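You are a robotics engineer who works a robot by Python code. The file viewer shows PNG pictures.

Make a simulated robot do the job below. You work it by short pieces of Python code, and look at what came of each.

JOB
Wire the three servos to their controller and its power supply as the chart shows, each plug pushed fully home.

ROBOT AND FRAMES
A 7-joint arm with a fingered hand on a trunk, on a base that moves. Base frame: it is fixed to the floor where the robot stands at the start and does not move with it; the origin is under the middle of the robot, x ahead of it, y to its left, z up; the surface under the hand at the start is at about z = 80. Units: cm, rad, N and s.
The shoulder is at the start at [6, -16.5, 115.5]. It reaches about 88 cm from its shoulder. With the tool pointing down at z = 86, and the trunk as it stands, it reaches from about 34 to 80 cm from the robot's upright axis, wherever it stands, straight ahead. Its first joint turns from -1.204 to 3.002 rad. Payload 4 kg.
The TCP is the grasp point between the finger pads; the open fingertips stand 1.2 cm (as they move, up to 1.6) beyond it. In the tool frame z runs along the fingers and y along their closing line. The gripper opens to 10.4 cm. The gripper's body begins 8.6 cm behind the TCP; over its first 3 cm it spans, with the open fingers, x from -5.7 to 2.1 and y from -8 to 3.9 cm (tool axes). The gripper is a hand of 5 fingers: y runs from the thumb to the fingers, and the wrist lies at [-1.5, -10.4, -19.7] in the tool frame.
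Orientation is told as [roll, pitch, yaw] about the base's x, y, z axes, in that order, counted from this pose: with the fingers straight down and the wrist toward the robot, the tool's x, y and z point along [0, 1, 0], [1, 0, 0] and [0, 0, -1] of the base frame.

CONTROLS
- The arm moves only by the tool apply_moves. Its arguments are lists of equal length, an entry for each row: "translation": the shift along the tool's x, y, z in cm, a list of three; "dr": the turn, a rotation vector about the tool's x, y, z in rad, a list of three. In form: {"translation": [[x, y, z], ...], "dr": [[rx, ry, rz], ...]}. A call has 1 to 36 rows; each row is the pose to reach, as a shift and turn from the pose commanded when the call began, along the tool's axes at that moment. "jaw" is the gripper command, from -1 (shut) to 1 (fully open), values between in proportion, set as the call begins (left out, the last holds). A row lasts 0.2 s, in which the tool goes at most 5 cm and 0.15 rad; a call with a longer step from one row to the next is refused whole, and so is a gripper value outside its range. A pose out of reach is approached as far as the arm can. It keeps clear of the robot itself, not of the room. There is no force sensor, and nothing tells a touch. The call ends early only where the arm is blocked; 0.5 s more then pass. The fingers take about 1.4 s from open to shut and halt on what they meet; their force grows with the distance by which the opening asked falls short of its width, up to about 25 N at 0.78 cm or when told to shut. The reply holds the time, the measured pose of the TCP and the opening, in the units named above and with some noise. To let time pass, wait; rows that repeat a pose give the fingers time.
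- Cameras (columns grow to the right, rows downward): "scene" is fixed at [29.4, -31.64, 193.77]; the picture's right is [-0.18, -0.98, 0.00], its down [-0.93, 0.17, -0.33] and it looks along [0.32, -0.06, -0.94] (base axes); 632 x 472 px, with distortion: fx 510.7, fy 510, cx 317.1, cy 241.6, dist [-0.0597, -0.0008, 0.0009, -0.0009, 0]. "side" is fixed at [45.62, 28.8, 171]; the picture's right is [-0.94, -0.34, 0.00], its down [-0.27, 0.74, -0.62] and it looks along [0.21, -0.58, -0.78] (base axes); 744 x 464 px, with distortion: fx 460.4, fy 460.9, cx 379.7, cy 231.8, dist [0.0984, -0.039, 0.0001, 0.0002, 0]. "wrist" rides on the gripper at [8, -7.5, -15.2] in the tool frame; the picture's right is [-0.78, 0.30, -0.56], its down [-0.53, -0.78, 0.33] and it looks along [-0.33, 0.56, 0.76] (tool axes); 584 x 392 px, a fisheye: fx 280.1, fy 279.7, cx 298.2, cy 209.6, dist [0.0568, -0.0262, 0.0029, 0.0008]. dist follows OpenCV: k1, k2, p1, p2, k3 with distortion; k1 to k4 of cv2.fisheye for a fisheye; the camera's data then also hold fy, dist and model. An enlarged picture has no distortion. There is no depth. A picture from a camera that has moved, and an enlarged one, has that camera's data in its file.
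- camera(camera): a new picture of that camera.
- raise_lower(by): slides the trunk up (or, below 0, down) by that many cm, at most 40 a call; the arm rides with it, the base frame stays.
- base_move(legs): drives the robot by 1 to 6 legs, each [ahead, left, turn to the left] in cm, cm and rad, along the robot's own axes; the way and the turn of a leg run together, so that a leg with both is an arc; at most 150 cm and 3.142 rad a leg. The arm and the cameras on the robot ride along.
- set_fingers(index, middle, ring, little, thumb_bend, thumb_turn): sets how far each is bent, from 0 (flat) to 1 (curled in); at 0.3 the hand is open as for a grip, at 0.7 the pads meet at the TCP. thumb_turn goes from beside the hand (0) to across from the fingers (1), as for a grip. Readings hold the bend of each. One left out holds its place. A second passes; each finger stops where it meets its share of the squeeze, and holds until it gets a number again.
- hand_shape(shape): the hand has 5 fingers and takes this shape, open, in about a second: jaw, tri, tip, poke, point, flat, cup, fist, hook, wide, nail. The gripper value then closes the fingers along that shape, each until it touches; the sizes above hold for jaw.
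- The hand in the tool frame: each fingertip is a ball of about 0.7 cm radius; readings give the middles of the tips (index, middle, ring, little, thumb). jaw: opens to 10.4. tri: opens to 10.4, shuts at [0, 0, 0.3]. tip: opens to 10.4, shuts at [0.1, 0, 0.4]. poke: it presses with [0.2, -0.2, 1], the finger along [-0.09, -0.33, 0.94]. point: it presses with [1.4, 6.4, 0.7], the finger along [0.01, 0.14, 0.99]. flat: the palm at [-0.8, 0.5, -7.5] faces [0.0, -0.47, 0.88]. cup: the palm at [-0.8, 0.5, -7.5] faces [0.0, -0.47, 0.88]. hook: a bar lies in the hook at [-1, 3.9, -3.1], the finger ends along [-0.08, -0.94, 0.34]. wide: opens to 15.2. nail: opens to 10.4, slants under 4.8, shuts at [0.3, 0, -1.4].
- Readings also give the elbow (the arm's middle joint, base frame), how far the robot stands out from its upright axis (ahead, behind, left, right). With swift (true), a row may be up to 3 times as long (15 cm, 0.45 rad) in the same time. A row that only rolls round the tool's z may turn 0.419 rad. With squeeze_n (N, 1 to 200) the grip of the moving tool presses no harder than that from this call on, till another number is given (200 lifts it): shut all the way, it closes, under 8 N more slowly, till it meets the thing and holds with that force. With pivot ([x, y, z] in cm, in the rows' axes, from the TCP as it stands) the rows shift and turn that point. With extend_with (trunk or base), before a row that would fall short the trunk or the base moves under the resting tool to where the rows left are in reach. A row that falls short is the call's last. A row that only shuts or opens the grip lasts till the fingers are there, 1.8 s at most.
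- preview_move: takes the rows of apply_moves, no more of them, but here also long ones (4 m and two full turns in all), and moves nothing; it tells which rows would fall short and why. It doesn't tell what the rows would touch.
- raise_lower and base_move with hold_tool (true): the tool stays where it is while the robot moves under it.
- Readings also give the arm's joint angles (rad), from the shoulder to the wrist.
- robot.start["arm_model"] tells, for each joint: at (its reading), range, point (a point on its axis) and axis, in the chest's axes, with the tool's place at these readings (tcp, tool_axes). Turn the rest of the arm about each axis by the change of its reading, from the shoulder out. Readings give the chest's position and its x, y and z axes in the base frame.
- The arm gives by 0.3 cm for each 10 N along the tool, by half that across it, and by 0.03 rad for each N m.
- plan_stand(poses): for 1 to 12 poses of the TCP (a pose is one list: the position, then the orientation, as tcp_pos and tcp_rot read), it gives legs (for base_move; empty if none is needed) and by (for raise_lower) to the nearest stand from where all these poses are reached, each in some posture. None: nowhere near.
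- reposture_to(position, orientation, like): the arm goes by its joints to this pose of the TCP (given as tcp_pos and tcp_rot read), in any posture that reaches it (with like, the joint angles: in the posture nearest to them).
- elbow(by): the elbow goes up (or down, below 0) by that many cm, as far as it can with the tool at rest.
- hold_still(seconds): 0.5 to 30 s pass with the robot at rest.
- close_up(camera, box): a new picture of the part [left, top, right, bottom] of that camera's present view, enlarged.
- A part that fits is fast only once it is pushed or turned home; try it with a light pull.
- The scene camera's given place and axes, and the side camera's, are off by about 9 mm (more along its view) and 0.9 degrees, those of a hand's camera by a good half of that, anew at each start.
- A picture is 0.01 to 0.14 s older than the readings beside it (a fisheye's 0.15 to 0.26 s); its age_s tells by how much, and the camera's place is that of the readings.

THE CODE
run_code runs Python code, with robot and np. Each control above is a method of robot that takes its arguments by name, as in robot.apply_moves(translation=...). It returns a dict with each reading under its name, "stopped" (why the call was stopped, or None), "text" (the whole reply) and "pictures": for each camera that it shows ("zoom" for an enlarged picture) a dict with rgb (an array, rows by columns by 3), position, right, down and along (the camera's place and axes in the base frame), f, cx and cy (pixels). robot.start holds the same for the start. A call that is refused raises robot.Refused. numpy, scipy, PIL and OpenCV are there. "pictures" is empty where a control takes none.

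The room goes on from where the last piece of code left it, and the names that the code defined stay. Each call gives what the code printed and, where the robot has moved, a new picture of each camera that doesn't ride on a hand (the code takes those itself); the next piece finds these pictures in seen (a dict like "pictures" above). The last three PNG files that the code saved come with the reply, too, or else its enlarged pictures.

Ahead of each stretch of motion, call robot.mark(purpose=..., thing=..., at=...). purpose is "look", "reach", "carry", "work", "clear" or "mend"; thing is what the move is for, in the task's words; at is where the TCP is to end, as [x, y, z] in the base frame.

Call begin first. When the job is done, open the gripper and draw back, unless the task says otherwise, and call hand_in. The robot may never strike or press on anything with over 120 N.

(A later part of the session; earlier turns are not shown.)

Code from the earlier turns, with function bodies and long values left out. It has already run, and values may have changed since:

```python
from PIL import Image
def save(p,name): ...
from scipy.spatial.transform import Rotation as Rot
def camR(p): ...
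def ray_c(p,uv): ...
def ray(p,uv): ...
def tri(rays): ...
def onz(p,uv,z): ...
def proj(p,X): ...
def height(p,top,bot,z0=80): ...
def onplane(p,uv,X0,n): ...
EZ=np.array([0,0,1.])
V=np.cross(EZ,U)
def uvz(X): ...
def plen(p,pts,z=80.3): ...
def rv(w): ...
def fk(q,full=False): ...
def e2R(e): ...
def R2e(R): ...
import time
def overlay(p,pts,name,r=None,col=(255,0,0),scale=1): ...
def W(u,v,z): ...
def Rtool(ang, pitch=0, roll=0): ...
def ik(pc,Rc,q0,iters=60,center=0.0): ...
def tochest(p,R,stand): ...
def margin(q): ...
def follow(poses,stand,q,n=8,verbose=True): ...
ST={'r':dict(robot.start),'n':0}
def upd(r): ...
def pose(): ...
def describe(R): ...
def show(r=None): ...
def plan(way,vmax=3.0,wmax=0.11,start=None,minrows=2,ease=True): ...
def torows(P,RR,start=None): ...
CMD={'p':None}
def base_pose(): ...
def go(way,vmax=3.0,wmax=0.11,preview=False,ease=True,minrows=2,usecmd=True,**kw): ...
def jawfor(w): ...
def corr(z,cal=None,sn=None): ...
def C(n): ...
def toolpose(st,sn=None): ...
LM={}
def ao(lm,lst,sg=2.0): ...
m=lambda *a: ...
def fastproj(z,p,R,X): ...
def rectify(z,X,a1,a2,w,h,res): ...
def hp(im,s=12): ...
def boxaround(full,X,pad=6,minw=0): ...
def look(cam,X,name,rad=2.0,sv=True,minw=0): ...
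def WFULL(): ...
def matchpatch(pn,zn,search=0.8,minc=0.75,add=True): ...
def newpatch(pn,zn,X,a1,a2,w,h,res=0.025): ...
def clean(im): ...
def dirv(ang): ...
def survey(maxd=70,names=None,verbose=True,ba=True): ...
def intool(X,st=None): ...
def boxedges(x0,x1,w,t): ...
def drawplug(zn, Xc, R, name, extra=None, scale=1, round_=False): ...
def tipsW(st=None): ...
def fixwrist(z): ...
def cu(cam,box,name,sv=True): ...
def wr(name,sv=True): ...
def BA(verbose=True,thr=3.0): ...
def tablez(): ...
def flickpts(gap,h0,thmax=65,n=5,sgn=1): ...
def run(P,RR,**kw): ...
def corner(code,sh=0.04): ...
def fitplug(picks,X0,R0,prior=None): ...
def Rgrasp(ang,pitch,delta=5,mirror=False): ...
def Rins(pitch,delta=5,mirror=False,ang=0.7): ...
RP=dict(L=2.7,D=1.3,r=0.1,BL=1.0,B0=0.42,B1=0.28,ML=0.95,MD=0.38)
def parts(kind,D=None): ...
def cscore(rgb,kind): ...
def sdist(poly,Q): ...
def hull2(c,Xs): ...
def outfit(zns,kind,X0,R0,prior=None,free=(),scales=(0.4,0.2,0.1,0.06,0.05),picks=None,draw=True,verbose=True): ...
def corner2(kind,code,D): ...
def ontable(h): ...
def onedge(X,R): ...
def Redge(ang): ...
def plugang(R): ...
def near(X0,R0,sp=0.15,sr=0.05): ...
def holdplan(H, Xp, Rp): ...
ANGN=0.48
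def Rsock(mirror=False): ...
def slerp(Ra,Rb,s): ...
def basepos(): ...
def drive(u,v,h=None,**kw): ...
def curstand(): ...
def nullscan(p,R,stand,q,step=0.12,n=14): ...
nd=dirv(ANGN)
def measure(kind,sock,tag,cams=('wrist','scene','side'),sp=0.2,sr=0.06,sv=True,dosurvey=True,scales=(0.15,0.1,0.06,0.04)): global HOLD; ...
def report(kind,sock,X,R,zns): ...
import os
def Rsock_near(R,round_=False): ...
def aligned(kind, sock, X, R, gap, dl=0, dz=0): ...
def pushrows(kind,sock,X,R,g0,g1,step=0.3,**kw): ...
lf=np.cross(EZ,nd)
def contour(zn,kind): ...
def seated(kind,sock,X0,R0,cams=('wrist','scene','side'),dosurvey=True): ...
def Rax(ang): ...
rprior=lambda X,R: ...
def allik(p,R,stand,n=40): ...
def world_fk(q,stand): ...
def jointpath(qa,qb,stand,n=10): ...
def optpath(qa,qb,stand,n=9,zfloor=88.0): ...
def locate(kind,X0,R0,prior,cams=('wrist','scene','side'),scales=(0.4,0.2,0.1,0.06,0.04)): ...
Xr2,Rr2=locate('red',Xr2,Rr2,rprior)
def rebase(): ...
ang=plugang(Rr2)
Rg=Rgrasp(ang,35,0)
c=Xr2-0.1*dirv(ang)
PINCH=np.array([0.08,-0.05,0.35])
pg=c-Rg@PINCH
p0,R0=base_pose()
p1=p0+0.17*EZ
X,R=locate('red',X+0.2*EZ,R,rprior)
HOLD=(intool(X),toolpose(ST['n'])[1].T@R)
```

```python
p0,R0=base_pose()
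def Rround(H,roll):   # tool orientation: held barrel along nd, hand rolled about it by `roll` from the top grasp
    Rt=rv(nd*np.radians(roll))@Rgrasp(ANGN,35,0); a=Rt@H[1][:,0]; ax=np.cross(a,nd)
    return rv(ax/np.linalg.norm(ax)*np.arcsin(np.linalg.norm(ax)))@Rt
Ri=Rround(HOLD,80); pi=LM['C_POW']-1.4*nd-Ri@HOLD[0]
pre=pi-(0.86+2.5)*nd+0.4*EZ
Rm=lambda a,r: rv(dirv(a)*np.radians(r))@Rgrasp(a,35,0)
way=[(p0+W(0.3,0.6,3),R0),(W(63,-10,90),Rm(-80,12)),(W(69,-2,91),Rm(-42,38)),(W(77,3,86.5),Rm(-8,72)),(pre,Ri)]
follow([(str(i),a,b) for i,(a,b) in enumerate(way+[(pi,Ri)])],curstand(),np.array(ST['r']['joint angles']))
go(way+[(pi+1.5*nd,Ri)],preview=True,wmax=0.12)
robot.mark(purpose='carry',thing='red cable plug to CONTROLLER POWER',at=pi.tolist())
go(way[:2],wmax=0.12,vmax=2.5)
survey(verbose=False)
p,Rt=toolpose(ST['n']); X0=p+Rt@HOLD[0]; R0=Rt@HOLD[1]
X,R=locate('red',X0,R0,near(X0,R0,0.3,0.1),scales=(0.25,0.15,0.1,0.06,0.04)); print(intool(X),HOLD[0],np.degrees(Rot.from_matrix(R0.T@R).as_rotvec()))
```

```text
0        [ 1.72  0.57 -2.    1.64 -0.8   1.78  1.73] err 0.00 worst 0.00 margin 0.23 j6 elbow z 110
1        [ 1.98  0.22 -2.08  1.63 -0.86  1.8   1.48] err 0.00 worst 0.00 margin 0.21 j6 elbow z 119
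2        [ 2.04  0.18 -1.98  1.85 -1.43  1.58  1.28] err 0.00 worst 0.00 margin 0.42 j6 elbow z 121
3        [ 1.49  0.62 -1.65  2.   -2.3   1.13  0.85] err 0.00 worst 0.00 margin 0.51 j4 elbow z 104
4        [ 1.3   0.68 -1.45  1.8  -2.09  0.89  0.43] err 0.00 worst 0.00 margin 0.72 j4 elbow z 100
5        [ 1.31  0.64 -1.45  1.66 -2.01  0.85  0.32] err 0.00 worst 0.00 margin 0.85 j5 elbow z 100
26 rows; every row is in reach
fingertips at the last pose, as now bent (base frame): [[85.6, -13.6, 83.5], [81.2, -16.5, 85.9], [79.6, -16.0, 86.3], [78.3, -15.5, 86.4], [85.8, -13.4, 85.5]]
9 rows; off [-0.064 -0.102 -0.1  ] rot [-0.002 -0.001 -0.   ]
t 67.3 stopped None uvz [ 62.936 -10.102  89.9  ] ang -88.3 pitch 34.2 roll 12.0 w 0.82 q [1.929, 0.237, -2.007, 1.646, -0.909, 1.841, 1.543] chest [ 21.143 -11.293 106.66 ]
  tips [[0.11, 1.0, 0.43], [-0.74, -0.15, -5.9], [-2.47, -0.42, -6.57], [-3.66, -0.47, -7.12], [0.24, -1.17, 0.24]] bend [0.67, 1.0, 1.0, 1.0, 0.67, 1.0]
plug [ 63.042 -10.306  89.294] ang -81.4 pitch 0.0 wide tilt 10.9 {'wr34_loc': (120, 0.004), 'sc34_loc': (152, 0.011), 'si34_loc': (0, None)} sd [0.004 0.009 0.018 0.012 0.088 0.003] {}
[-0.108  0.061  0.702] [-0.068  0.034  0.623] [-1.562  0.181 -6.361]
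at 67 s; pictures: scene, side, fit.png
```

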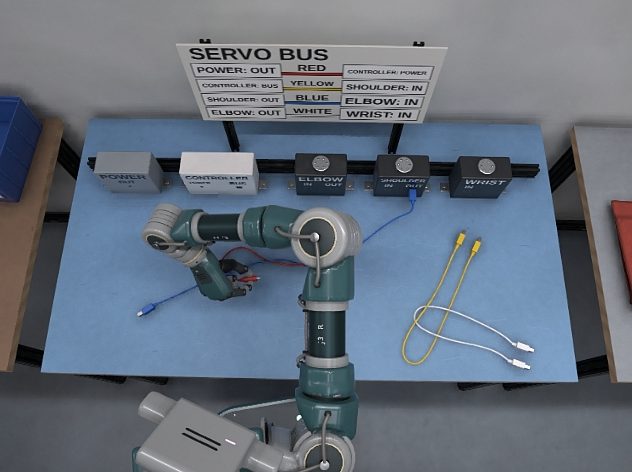

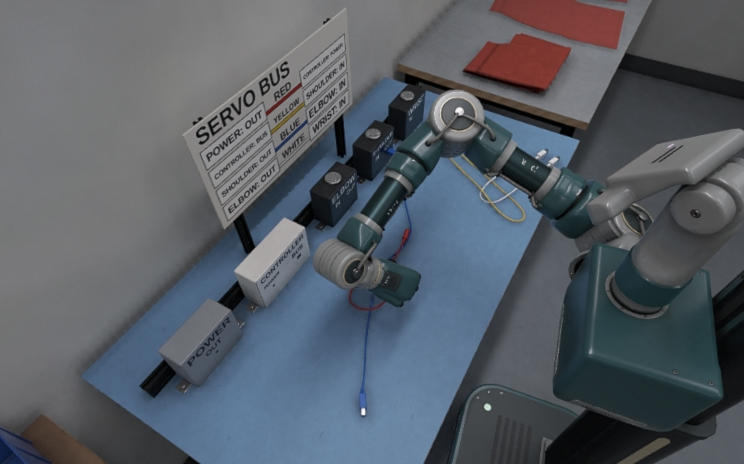

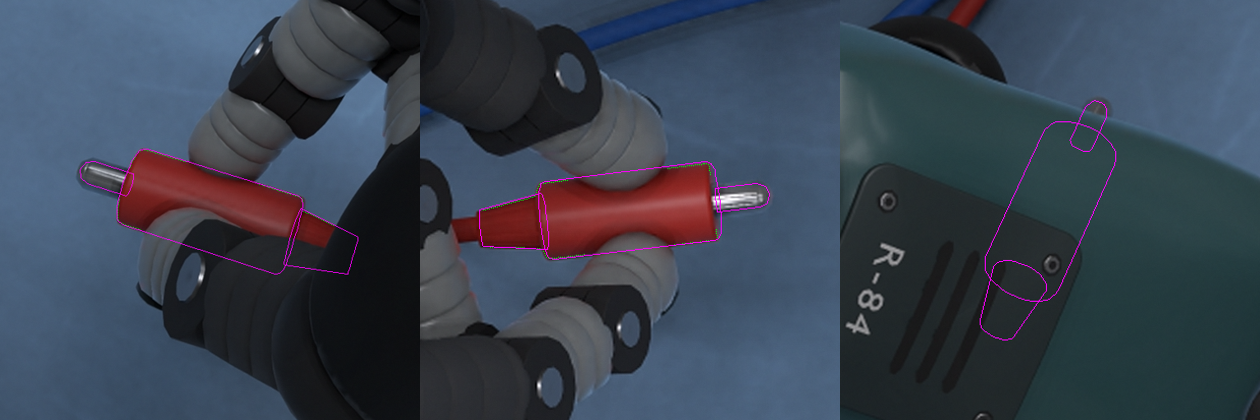

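```python
HOLD=(intool(X),Rt.T@R); rebase()
Ri=Rround(HOLD,80); pi=LM['C_POW']-1.4*nd-Ri@HOLD[0]
pre=pi-(0.86+2.2)*nd+0.3*EZ
go(way[2:4]+[(pre,Ri)],wmax=0.12,vmax=2.5)
time.sleep(0.6)
X,R,zns=measure('red','C_POW','m',sp=0.3,sr=0.1,scales=(0.25,0.15,0.1,0.06,0.04)); os.remove('fit.png')
look('scene',W(72,-10,82),'s_c',20)
```

```text
19 rows; off [-0.033  0.036 -0.13 ] rot [0.    0.002 0.005]
t 71.6 stopped None uvz [82.06   3.088 84.81 ] ang -33.4 pitch 6.7 roll 79.9 w 0.0 q [1.737, 0.613, -2.066, 1.829, -2.271, 0.536, 0.855] chest [ 21.111 -11.544 106.74 ]
  tips [[0.19, 0.39, 0.42], [-0.97, -0.37, -5.1], [-2.47, -0.73, -5.93], [-3.49, -0.75, -6.54], [-0.2, -0.26, 0.27]] bend [0.7, 0.96, 0.97, 0.99, 0.7, 1.0]
plug [82.325  3.698 84.649] ang 0.7 pitch -0.2 wide tilt 78.8 {'wr35_m': (0, None), 'sc35_m': (0, None), 'si35_m': (0, None)} sd [0.297 0.297 0.297 0.098 0.098 0.098] {}
in hand [-0.108  0.061  0.702] shift [0. 0. 0.] turn [0. 0. 0.] state [-0.042 -0.006  0.002  0.002  0.    -0.002]
nose-socket (in,left,up) [-2.283  0.037  0.163] front [-3.143  0.034  0.165]
at 72 s; pictures: scene, side, m.png, s_c.png
```

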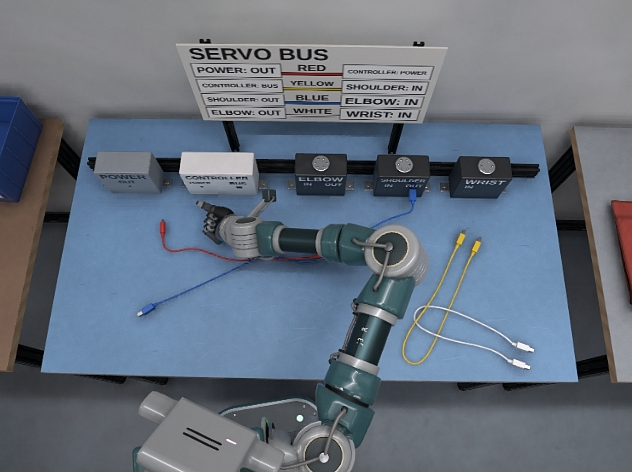

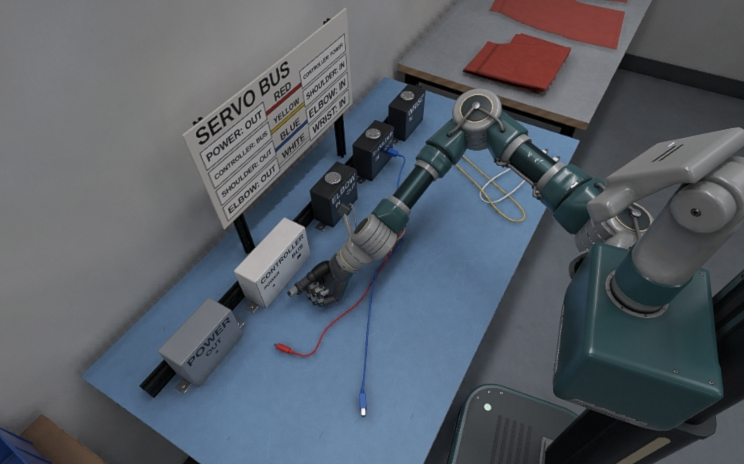

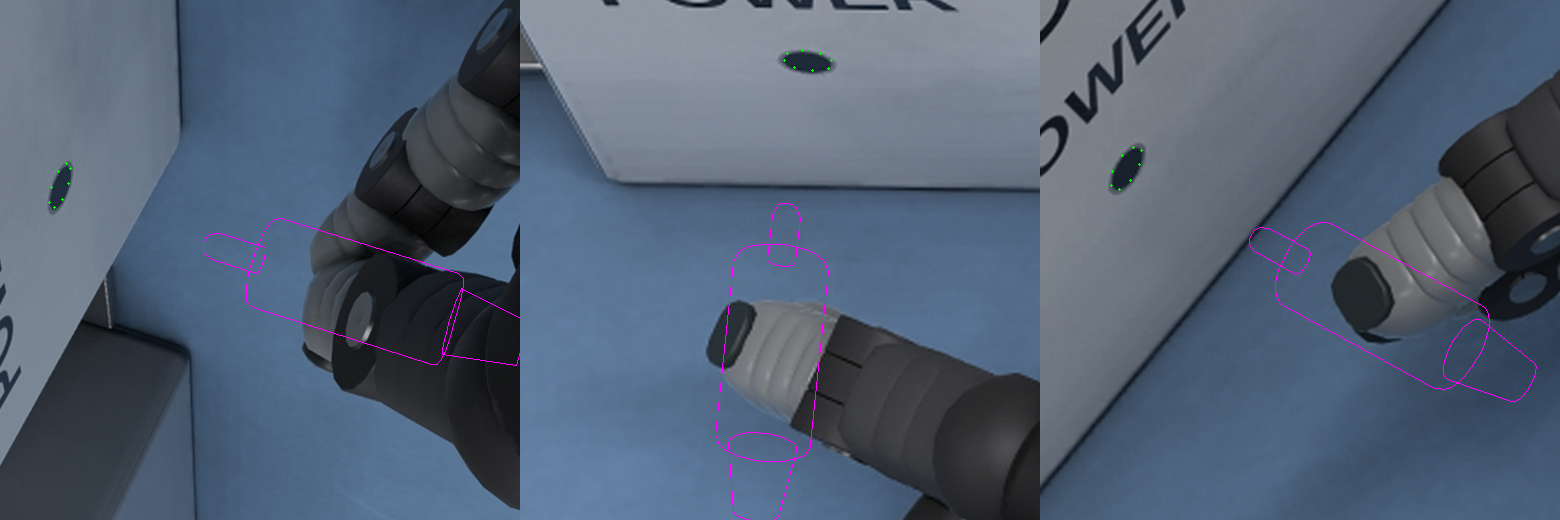

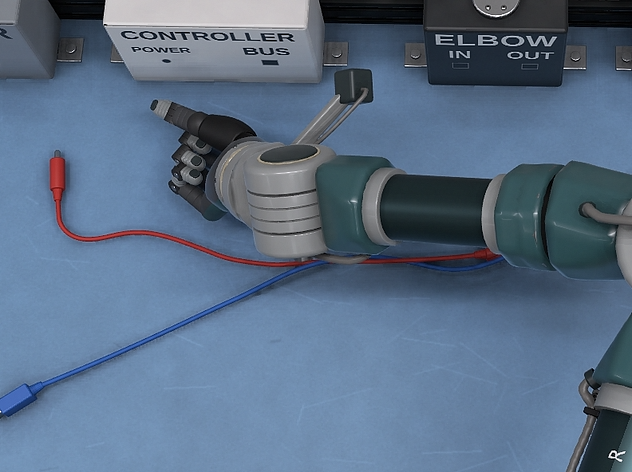

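```python
a=onz(C('s_c'),(58,173),80.6); print(uvz(a))
X,R=locate('red',a,Rax(5),rprior,cams=('scene','side'))
Xr2,Rr2=X,R
ang=plugang(R); Rg=Rgrasp(ang,6,0); pab=Xr2+7*EZ-0.3*dirv(ang)
p0,R0=base_pose()
way=[(p0-2*nd+2.5*EZ+1.0*lf,slerp(R0,Rg,0.2)),(pab,Rg)]
follow([(str(i),a,b) for i,(a,b) in enumerate(way+[(pab-6*EZ,Rg)])],curstand(),np.array(ST['r']['joint angles']))
go(way+[(pab-7*EZ,Rg)],preview=True,wmax=0.12)
```

```text
[77.686 13.089 80.6  ]
plug [77.535 13.106 80.651] ang 7.6 pitch 0.3 wide tilt -0.0 {'sc35_loc': (219, 0.003), 'si35_loc': (224, 0.005)} sd [0.011 0.004 0.011 0.01  0.01  0.003] {}
0        [ 1.51  0.59 -1.58  1.79 -1.97  1.11  0.32] err 0.00 worst 0.00 margin 0.72 j4 elbow z 105
1        [ 1.67 -0.4  -1.9   0.49 -1.65  1.95 -0.64] err 3.30 worst 3.30 margin 0.00 j2 elbow z 109
2        [ 1.54 -0.4  -1.87  0.46 -1.77  1.9  -0.62] err 4.47 worst 4.47 margin 0.00 j2 elbow z 105
18 rows; would fall short: row 15, 16, 17, 18 (row 15: joint 2, 6 at its end (1 is at the shoulder); short by 0.5 cm and 0.017 rad; no clear posture reaches the last pose from here; it does with the base 10.0 cm ahead and 0.0 to the left; it does with the tool turned by [0.262, -0.017, 0.035] rad about the base axes; with extend_with the robot looks for a place from which the rows are in reach)
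fingertips at the last pose, as now bent (base frame): [[78.4, -2.5, 80.2], [76.8, -1.6, 85.6], [75.1, -1.2, 86.2], [74.1, -1.1, 86.8], [78.0, -1.8, 80.4]]
at 72 s; pictures: scene, side, fit.png
```

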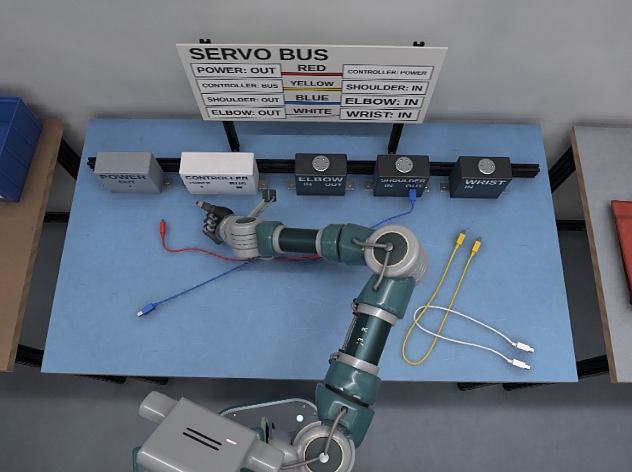

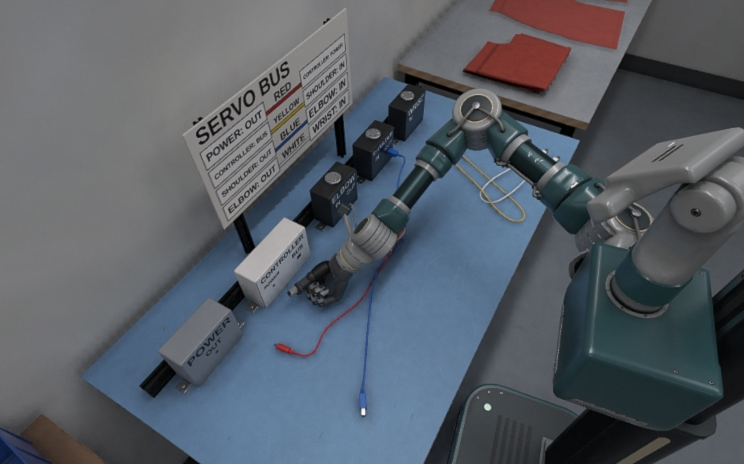

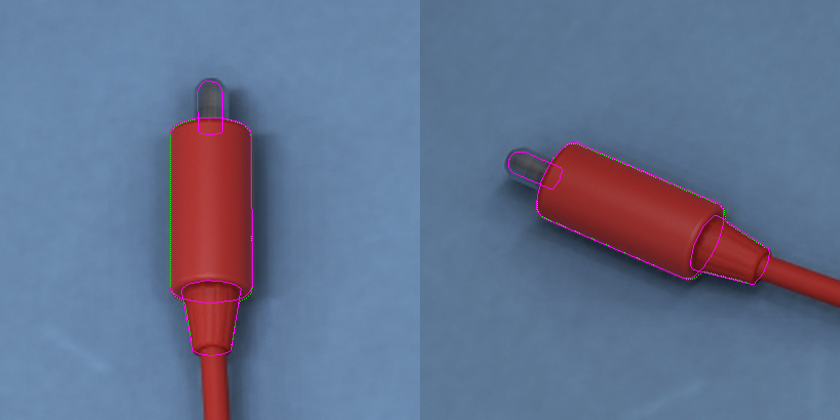

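```python
RP.update(MD=0.54,ML=0.92)
way=[(p0-2.0*nd+2.5*EZ-0.5*lf,slerp(R0,Rg,0.2)),(pab-14*V,Rg)]
go(way,preview=True,wmax=0.12)
robot.mark(purpose='mend',thing='red cable plug (slipped, pick it up again)',at=Xr2.tolist())
go(way,wmax=0.12,jaw=jawfor(4))
b=uvz(np.r_[basepos()[:2],0]); drive(b[0],b[1]+14)
r=upd(robot.hand_shape(shape='nail')); show()
go([(pab-2*EZ,Rg),(pab-7.5*EZ,Rg)],preview=True)
```

```text
16 rows; every row is in reach
fingertips at the last pose, as now bent (base frame): [[75.7, -16.3, 87.2], [74.1, -15.4, 92.6], [72.5, -15.0, 93.2], [71.4, -14.8, 93.8], [75.4, -15.5, 87.4]]
16 rows; off [-0.09  -0.059 -0.081] rot [0.    0.001 0.002]
t 75.3 stopped None uvz [77.148 -0.992 87.57 ] ang 7.7 pitch 6.0 roll -0.0 w 3.77 q [1.957, 0.016, -2.14, 1.306, -1.36, 1.738, -0.374] chest [ 21.131 -11.285 106.57 ]
  tips [[0.04, 2.7, 0.42], [-0.88, -0.39, -4.73], [-2.5, -0.76, -5.55], [-3.61, -0.81, -6.19], [0.04, -2.82, 0.28]] bend [0.54, 0.93, 0.95, 0.96, 0.55, 1.0]
t 77.1 stopped None uvz [77.232 13.122 87.57 ] ang 7.7 pitch 5.8 roll 0.2 w 3.77 q [1.957, 0.017, -2.14, 1.304, -1.36, 1.738, -0.375] chest [ 21.083   2.977 106.53 ]
  tips [[0.04, 2.7, 0.42], [-0.88, -0.39, -4.73], [-2.5, -0.76, -5.55], [-3.61, -0.81, -6.19], [0.04, -2.82, 0.28]] bend [0.54, 0.93, 0.95, 0.96, 0.55, 1.0]
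[21.12, -1.09, -0.004] [20.93   3.028  0.   ]
t 78.0 stopped None uvz [77.216 13.15  87.57 ] ang 7.6 pitch 6.0 roll 0.1 w 9.71 q [1.957, 0.017, -2.14, 1.304, -1.36, 1.738, -0.375] chest [ 21.077   3.006 106.53 ]
  tips [[-0.02, 5.65, 0.26], [-0.88, -0.39, -4.73], [-2.5, -0.76, -5.55], [-3.61, -0.81, -6.19], [-0.05, -5.78, 0.24]] bend [0.32, 0.93, 0.95, 0.96, 0.31, 0.97]
5 rows; every row is in reach
fingertips at the last pose, as now bent (base frame): [[77.9, -8.0, 80.0], [76.9, -1.7, 84.7], [75.3, -1.3, 85.4], [74.1, -1.2, 85.9], [78.7, 3.6, 79.9]]
at 78 s; pictures: scene, side
```

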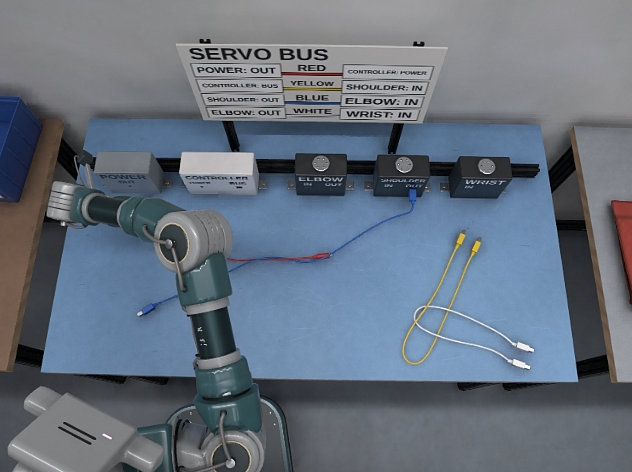

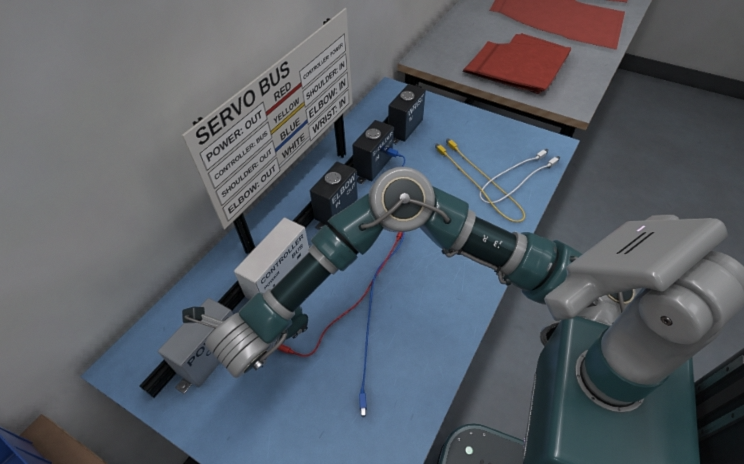

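```python
tgt=Xr2-0.3*dirv(ang); tgt[2]=82.6
go([(tgt,Rg)],vmax=1.5,jaw=jawfor(2.4),minrows=6)
time.sleep(0.8)
survey(verbose=False)
X,R=locate('red',Xr2,Rr2,lambda X,R:np.r_[rprior(X,R),(X[2]-tablez()-0.63)/0.04],cams=('wrist','side'))
print((tipsW()[[0,4]]-X)@R,uvz(tipsW()[[0,4]]))
p,Rt=toolpose(ST['n']); look('wrist',p-1.0*Rt[:,2],'w_e',4.5); look('side',p+2*EZ,'d_e',5)
```

```text
6 rows; off [-0.038  0.009  0.06 ] rot [ 0.003  0.004 -0.001]
t 82.3 stopped None uvz [77.2   13.075 82.66 ] ang 7.5 pitch 5.8 roll 0.2 w 2.35 q [1.873, 0.005, -2.176, 1.3, -1.405, 1.679, -0.333] chest [ 21.089   2.998 106.53 ]
  tips [[0.2, 1.84, -1.46], [-0.89, -0.4, -4.83], [-2.5, -0.76, -5.55], [-3.61, -0.81, -6.19], [0.26, -1.98, -1.54]] bend [0.72, 0.93, 0.95, 0.96, 0.5, 1.0]
plug [77.689 13.134 80.634] ang -1.4 pitch -18.6 wide tilt 0.0 {'wr39_loc': (123, 0.006), 'si39_loc': (3, 0.027)} sd [0.032 0.018 0.04  0.016 0.054 0.028] {}
[[-1.256 -1.858  3.144]
 [-1.799  1.923  3.059]] [[77.457 11.28  84.014]
 [77.009 15.074 84.107]]
at 82 s; pictures: scene, side, fit.png, w_e.png, d_e.png
```

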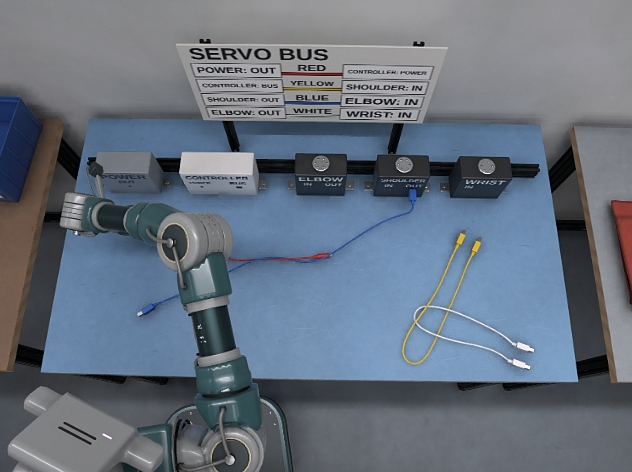

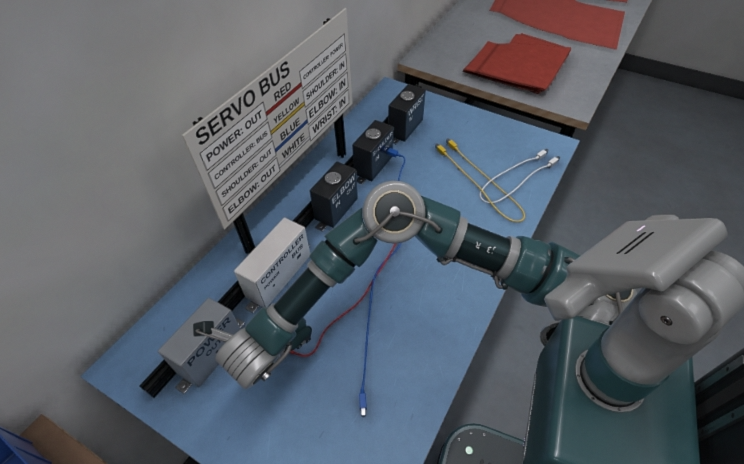

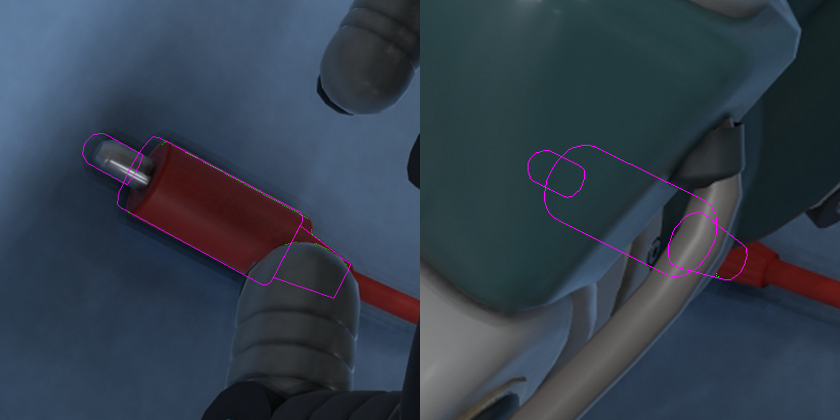

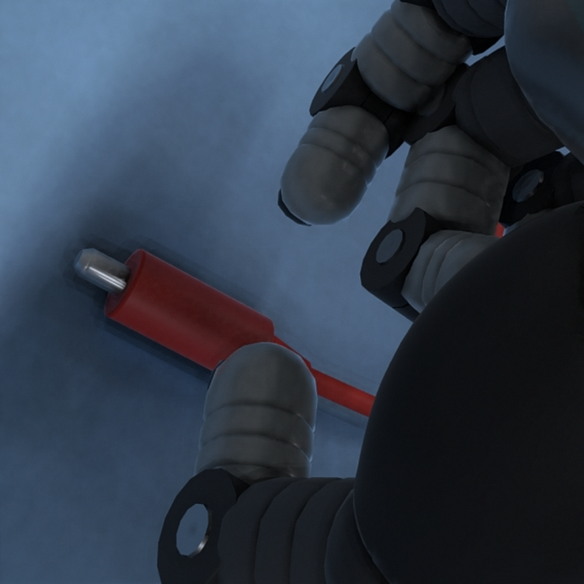

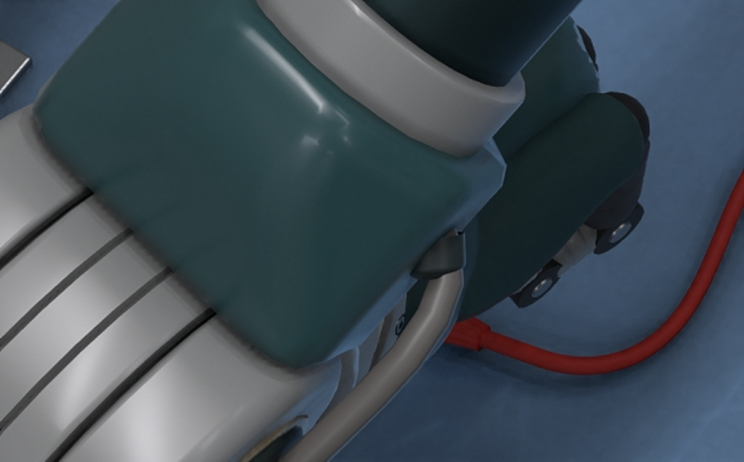

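```python
rebase()
flatround=lambda X,R:np.r_[rprior(X,R),(X[2]-tablez()-0.63)/0.04,R[2,0]/0.01]
X,R=outfit(['wr39_loc'],'red',Xr2,Rr2,prior=flatround,scales=(0.2,0.1,0.06,0.04),draw=False)
Xr2,Rr2=X,R; ang=plugang(R); Rg=Rgrasp(ang,10,0); NP=np.array([0.23,-0.07,-1.5])
c=Xr2-0.35*dirv(ang); c[2]=tablez()+0.74
pg=c-Rg@NP
robot.mark(purpose='mend',thing='red cable plug (slipped, pick it up again)',at=pg.tolist())
go([(pg,Rg)],vmax=1.0)
time.sleep(0.5)
survey(verbose=False); print((tipsW()[[0,4]]-Xr2)@Rr2,uvz(tipsW()[[0,4]]))
p,Rt=toolpose(ST['n']); look('wrist',Xr2,'w_e',3.5)
```

```text
plug [77.501 13.111 80.635] ang 7.2 pitch -0.1 wide tilt 0.0 {'wr39_loc': (123, 0.004)} sd [0.021 0.018 0.039 0.01  0.01  0.008] {}
6 rows; off [0.084 0.028 0.079] rot [-0.004 -0.    -0.   ]
t 83.7 stopped None uvz [77.28 13.03 79.3 ] ang 7.3 pitch 10.0 roll -0.2 w 2.41 q [1.803, 0.012, -2.169, 1.335, -1.513, 1.651, -0.225] chest [ 21.067   3.004 106.5  ]
  tips [[0.16, 1.98, -1.36], [-0.91, -0.35, -4.74], [-2.5, -0.76, -5.55], [-3.54, -0.85, -6.13], [0.26, -1.98, -1.54]] bend [0.71, 0.93, 0.95, 0.96, 0.5, 1.0]
[[-0.322 -2.046  0.142]
 [-0.261  1.915  0.309]] [[77.44  11.041 80.777]
 [77.001 14.978 80.944]]
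at 84 s; pictures: scene, side, w_e.png
```

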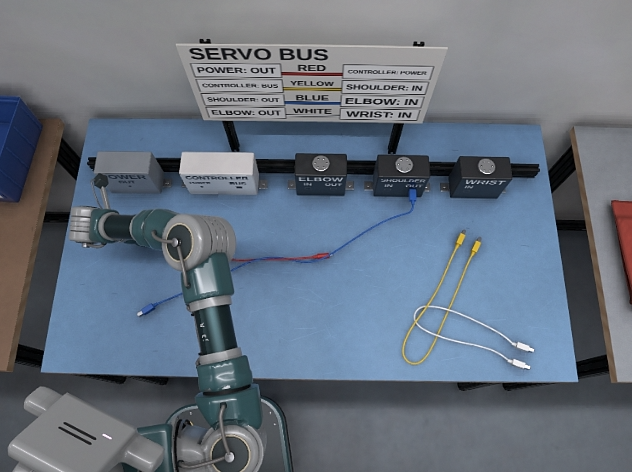

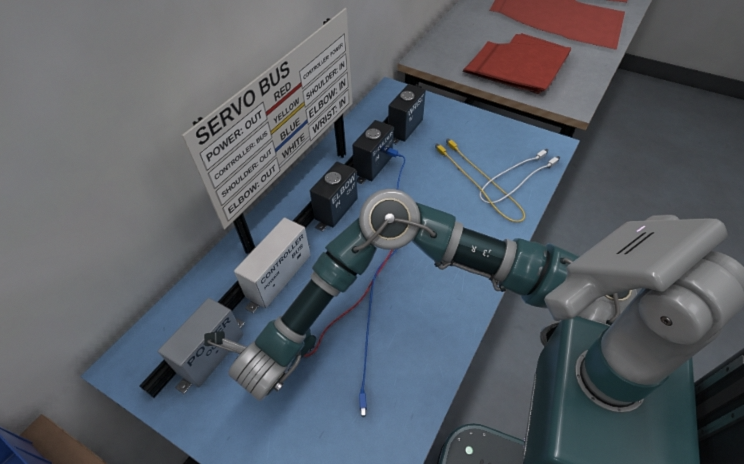

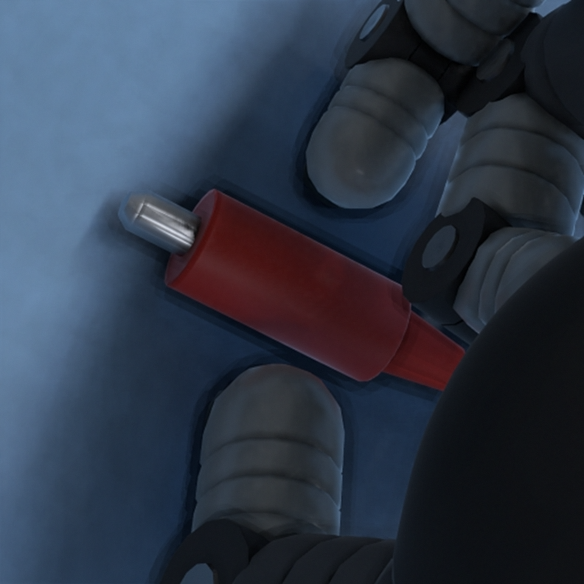

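```python
p0,R0=base_pose()
run(np.array([p0]),np.array([R0]),jaw=-1,squeeze_n=5)
run(np.array([p0+EZ*0.8*i for i in(1,2,3,4,5)]),np.array([R0]*5))
time.sleep(0.8)
survey(verbose=False)
p,Rt=toolpose(ST['n']); X0=Xr2+4.1*EZ
look('wrist',X0,'w_e',3.8)
X,R=outfit(['w_e'],'red',X0,Rr2,prior=lambda X,R:np.r_[near(X0,Rr2,0.4,0.05)(X,R),(intool(X)[1]-np.mean(np.array(ST['r']['fingertips'])[[0,4],1]))/0.06],scales=(0.3,0.2,0.1,0.06,0.04))
print((tipsW()[[0,4]]-X)@R,intool(X)); save({'rgb':np.array(Image.open('fit.png'))},'fit.png')
```

```text
1 rows; off [0.086 0.018 0.059] rot [-0.004  0.002 -0.   ]
t 84.4 stopped None uvz [77.282 13.02  79.28 ] ang 7.3 pitch 9.9 roll -0.2 w 1.39 q [1.801, 0.012, -2.169, 1.333, -1.513, 1.651, -0.225] chest [ 21.058   3.002 106.5  ]
  tips [[0.27, 1.19, -1.32], [-0.91, -0.35, -4.74], [-2.5, -0.76, -5.55], [-3.54, -0.85, -6.13], [0.24, -1.53, -1.46]] bend [0.74, 0.93, 0.95, 0.96, 0.5, 1.0]
5 rows; off [ 0.168 -0.139  0.079] rot [-0.006  0.002 -0.   ]
t 85.9 stopped None uvz [77.364 12.863 83.3  ] ang 7.3 pitch 9.9 roll -0.3 w 0.86 q [1.871, 0.033, -2.133, 1.358, -1.48, 1.702, -0.253] chest [ 21.081   2.986 106.5  ]
  tips [[0.41, 1.04, -1.42], [-0.97, -0.43, -5.58], [-2.47, -0.61, -6.35], [-3.53, -0.65, -7.0], [0.31, -1.36, -1.5]] bend [0.74, 0.99, 1.0, 1.0, 0.5, 1.0]
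plug [77.642 13.025 84.584] ang 8.5 pitch 0.5 wide tilt -0.4 {'w_e': (122, 0.013)} sd [0.047 0.043 0.092 0.048 0.041 0.018] {}
[[-0.242 -1.094  0.163]
 [-0.3    1.308  0.231]] [ 0.597 -0.059 -1.221]
at 86 s; pictures: scene, side, w_e.png, fit.png
```

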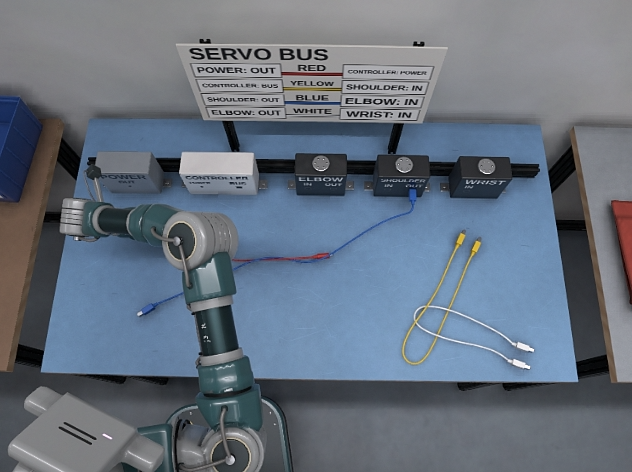

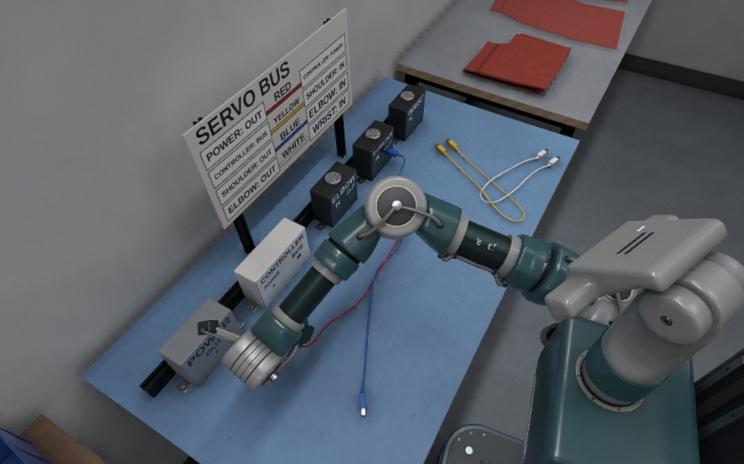

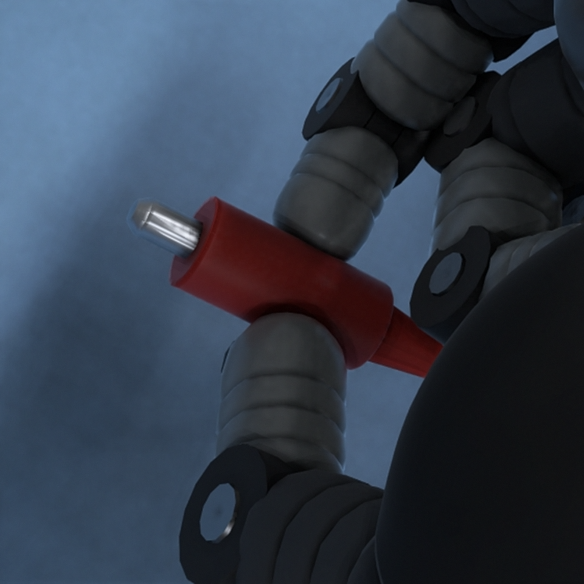

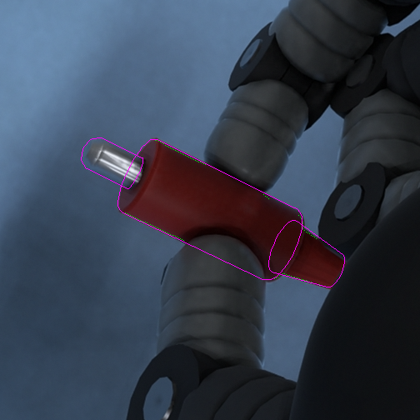

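```python
HOLD=(intool(X),Rt.T@R); rebase(); p0,R0=base_pose()
def Rround(H,roll,pitch=10):
    Rt=rv(nd*np.radians(roll))@Rgrasp(ANGN,pitch,0); a=Rt@H[1][:,0]; ax=np.cross(a,nd)
    return rv(ax/np.linalg.norm(ax)*np.arcsin(np.linalg.norm(ax)))@Rt
Ri=Rround(HOLD,68); pi=LM['C_POW']-1.4*nd-Ri@HOLD[0]
pre=pi-(0.92+2.0)*nd+0.2*EZ
Rm_=slerp(R0,Ri,0.55)
way=[(W(79.3,7.5,86)-Rm_@HOLD[0],Rm_),(pre,Ri)]
follow([(str(i),a,b) for i,(a,b) in enumerate(way+[(pi,Ri)])],curstand(),np.array(ST['r']['joint angles']))
go(way+[(pi+1.2*nd,Ri)],preview=True,wmax=0.12)
robot.mark(purpose='carry',thing='red cable plug to CONTROLLER POWER',at=pi.tolist())
go(way,wmax=0.12,vmax=2,squeeze_n=9)
time.sleep(0.6)
X,R,zns=measure('red','C_POW','m',sp=0.3,sr=0.1,scales=(0.3,0.2,0.1,0.06,0.04)); os.remove('fit.png')
print((tipsW()[[0,4]]-X)@R)
```

```text
0        [ 1.68  0.63 -1.73  1.67 -1.62  1.42 -0.29] err 0.00 worst 0.00 margin 0.59 j6 elbow z 110
1        [ 1.31  0.9  -1.36  1.62 -1.47  1.1  -0.6 ] err 0.00 worst 0.00 margin 0.89 j4 elbow z 101
2        [ 1.31  0.84 -1.35  1.49 -1.44  1.12 -0.68] err 0.00 worst 0.00 margin 0.89 j6 elbow z 101
14 rows; every row is in reach
fingertips at the last pose, as now bent (base frame): [[85.4, -13.7, 83.6], [82.9, -16.4, 86.4], [81.2, -16.3, 86.7], [80.0, -16.5, 87.0], [85.5, -12.9, 85.7]]
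13 rows; off [0.108 0.061 0.042] rot [ 0.002 -0.001  0.001]
t 88.9 stopped None uvz [82.268  4.924 84.18 ] ang -8.7 pitch 2.3 roll 68.1 w 0.68 q [1.649, 0.895, -1.831, 1.637, -1.255, 0.885, -0.634] chest [ 21.131   2.68  106.38 ]
  tips [[0.28, 0.79, -1.37], [-0.91, -0.3, -5.84], [-2.45, -0.46, -6.51], [-3.76, -0.63, -7.09], [0.11, -1.32, -1.47]] bend [0.75, 1.0, 1.0, 1.0, 0.5, 1.0]
plug [82.541  3.689 84.782] ang 0.2 pitch 2.9 wide tilt 68.7 {'wr43_m': (132, 0.019), 'sc43_m': (71, 0.015), 'si43_m': (84, 0.006)} sd [0.009 0.005 0.007 0.079 0.016 0.003] {}
in hand [ 0.549 -0.13  -1.274] shift [-0.048 -0.072 -0.053] turn [ 0.687 -1.352  2.603] state [-0.079 -0.018 -0.014  0.001  0.    -0.001]
nose-socket (in,left,up) [-2.021  0.     0.428] front [-2.94   0.005  0.382]
[[-0.342 -0.899  0.067]
 [-0.381  1.22   0.119]]
at 89 s; pictures: scene, side, m.png
```

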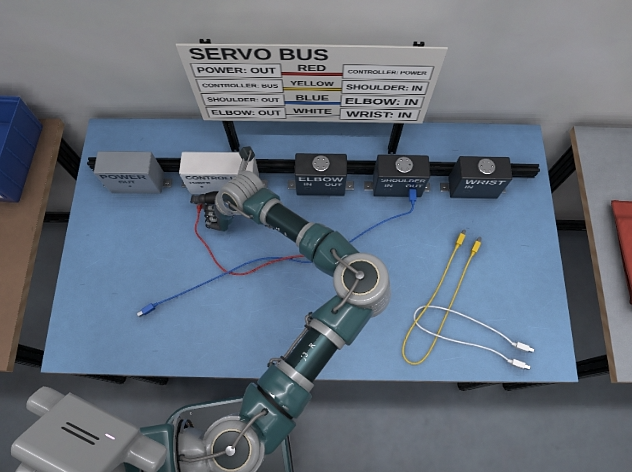

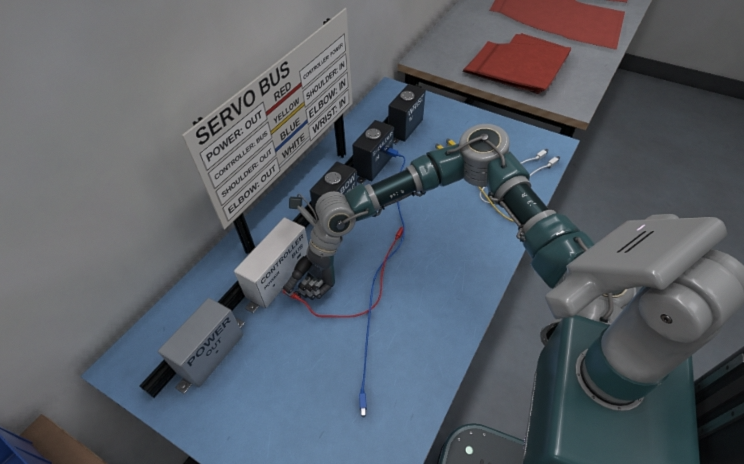

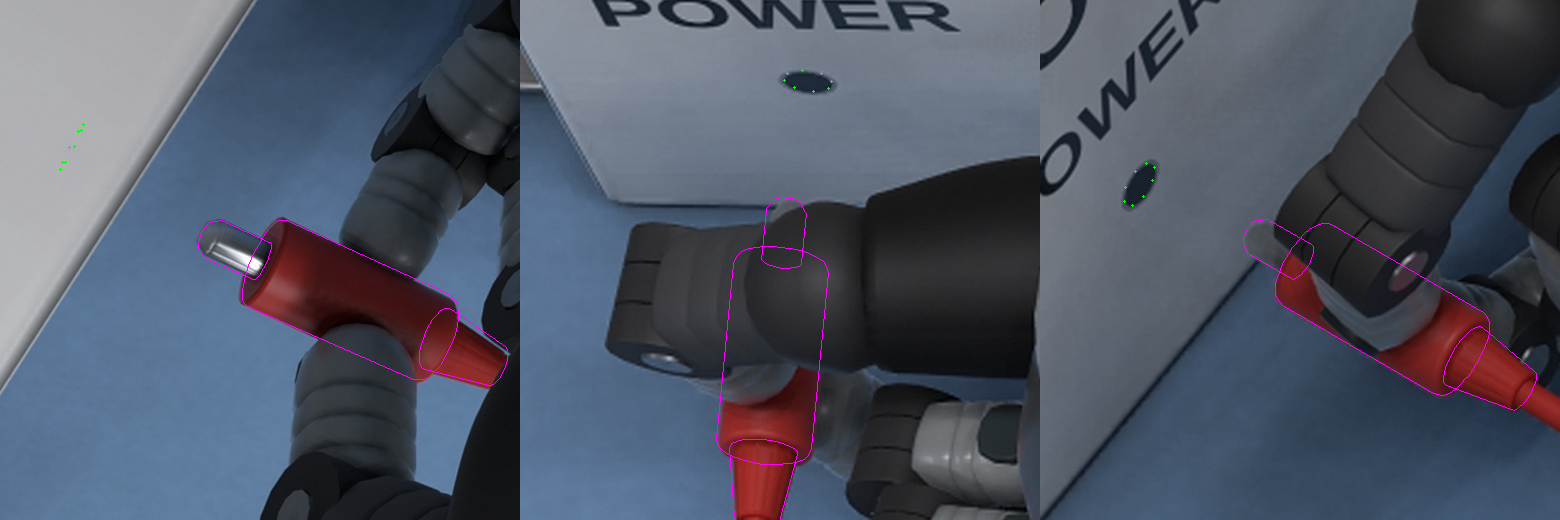

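```python
HOLD=(intool(X),toolpose(ST['n'])[1].T@R)
pa,Ra=aligned('red','C_POW',X,R,0.35)
go([(pa,Ra)],vmax=0.7,squeeze_n=22)
time.sleep(0.6)
X,R,zns=measure('red','C_POW','m',sp=0.2,sr=0.08,scales=(0.2,0.1,0.06,0.04)); os.remove('fit.png')
print((tipsW()[[0,4]]-X)@R)
```

```text
5 rows; off [-0.019 -0.009  0.023] rot [ 0.005 -0.004 -0.001]
t 90.3 stopped None uvz [83.77   4.854 83.87 ] ang -8.5 pitch -0.4 roll 68.0 w 0.47 q [1.625, 0.852, -1.805, 1.525, -1.178, 0.942, -0.707] chest [ 21.139   2.692 106.38 ]
  tips [[0.36, 0.75, -1.37], [-0.85, -0.27, -5.94], [-2.45, -0.46, -6.51], [-3.76, -0.63, -7.09], [0.17, -1.26, -1.44]] bend [0.75, 1.0, 1.0, 1.0, 0.5, 1.0]
plug [84.176  3.792 84.505] ang 1.0 pitch 1.4 wide tilt 68.4 {'wr44_m': (67, 0.012), 'sc44_m': (70, 0.008), 'si44_m': (63, 0.004)} sd [0.011 0.008 0.018 0.07  0.015 0.005] {}
in hand [ 0.555 -0.172 -1.105] shift [ 0.006 -0.041  0.169] turn [-0.487  0.107  1.32 ] state [-0.012 -0.029  0.064 -0.     0.     0.001]
nose-socket (in,left,up) [-0.389  0.124  0.089] front [-1.309  0.115  0.066]
[[-0.313 -0.896  0.236]
 [-0.328  1.123  0.274]]
at 90 s; pictures: scene, side, m.png
```

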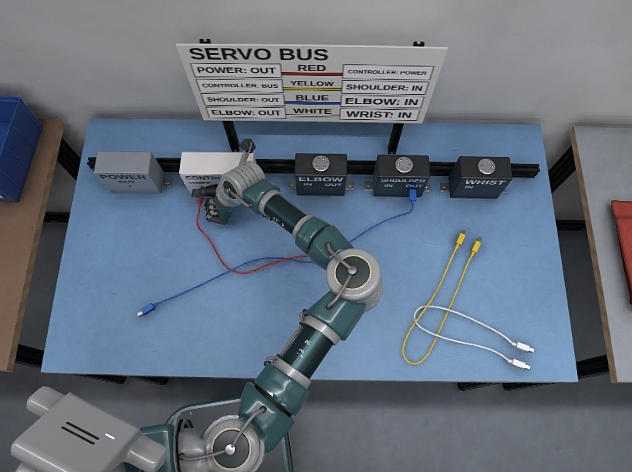

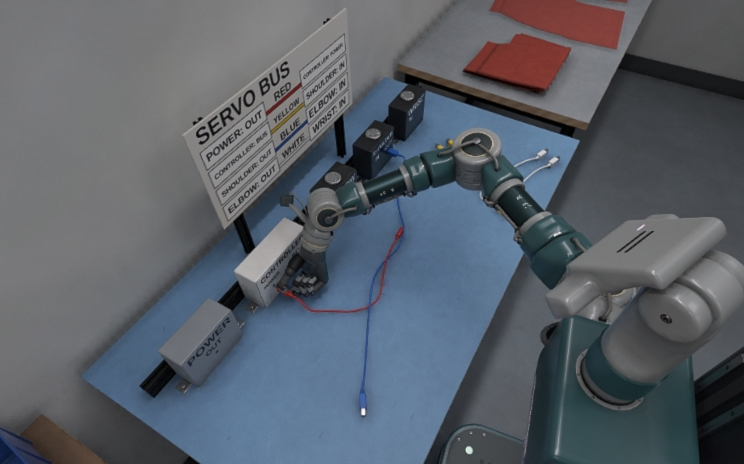

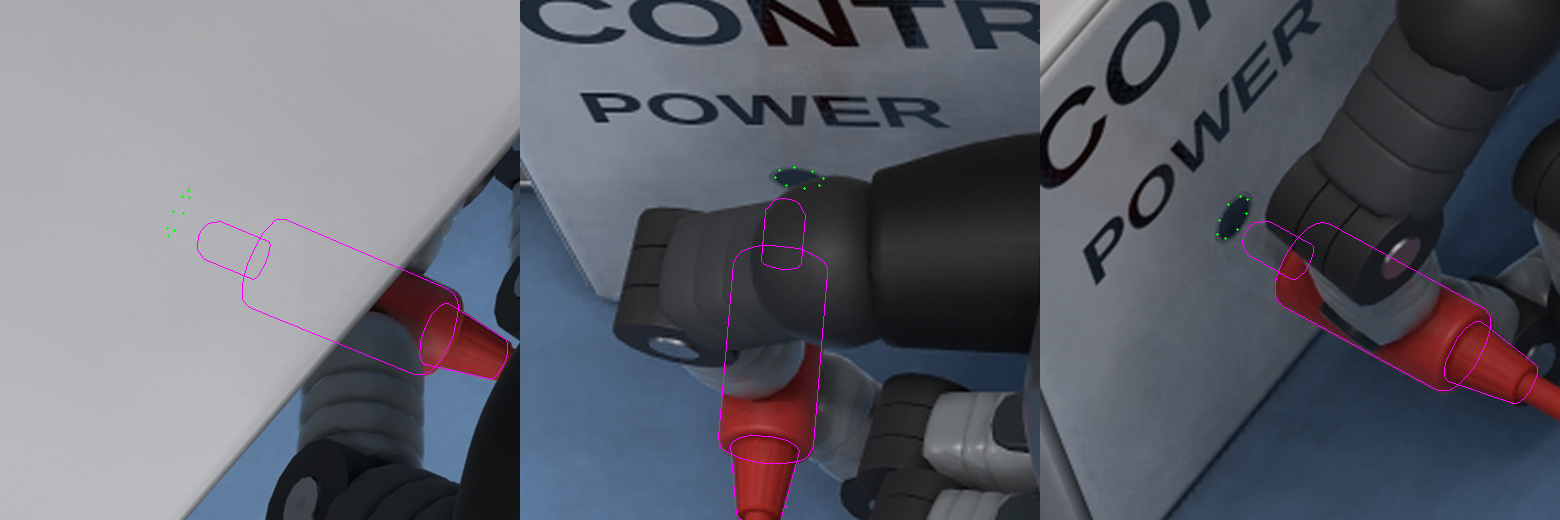

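```python
HOLD=(intool(X),toolpose(ST['n'])[1].T@R)
def pushcomp(kind,sock,X,R,gs,g_on,cl,cz,rot=0.0,dl=0,dz=0):
    P=[];RR=[]
    for g in gs:
        o=max(0,g_on-g); p,Rr=aligned(kind,sock,X,R,g,dl+cl*o,dz+cz*o)
        dR=rv(lf*np.radians(rot*o)); c=p+Rr@HOLD[0]
        P.append(c+dR@(p-c)); RR.append(dR@Rr)
    return np.array(P),np.array(RR)
P,RR=pushcomp('red','C_POW',X,R,[0.25,0.0,-0.3,-0.6,-0.9,-1.2,-1.35],-0.55,0.15,0.2,2.0,dl=-0.03)
robot.mark(purpose='work',thing='red cable plug into CONTROLLER POWER',at=P[-1].tolist())
run(P,RR,squeeze_n=17)
time.sleep(0.5)
X,R=seated('red','C_POW',LM['C_POW']-1.6*nd,Rsock_near(R,True))
print(uvz(toolpose(ST['n'])[0]-base_pose()[0]),intool(X),(tipsW()[[0,4]]-X)@R)
```

```text
7 rows; off [-0.282 -0.156 -0.116] rot [-0.001  0.     0.004]
t 92.2 stopped None uvz [85.225  4.713 83.88 ] ang -8.8 pitch -3.5 roll 66.8 w 0.48 q [1.607, 0.798, -1.78, 1.407, -1.112, 1.021, -0.759] chest [ 21.002   2.767 106.34 ]
  tips [[0.38, 0.88, -1.32], [-0.85, -0.27, -5.94], [-2.45, -0.46, -6.51], [-3.76, -0.63, -7.09], [0.11, -1.17, -1.51]] bend [0.75, 1.0, 1.0, 1.0, 0.5, 1.0]
plug [85.433  3.75  84.476] ang -0.3 pitch 1.4 wide tilt 68.9 {'wr45_C_POW': (0, None), 'sc45_C_POW': (75, 0.008), 'si45_C_POW': (54, 0.005)} sd [0.014 0.011 0.028 0.087 0.022 0.007] {}
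nose-socket (in,left,up) [0.868 0.018 0.059] front [-0.052  0.031  0.037]
[-0.336 -0.061 -0.085] [ 0.385 -0.153 -1.156] [[-0.162 -1.016  0.185]
 [-0.17   1.057  0.301]]
at 92 s; pictures: scene, side, m.png
```

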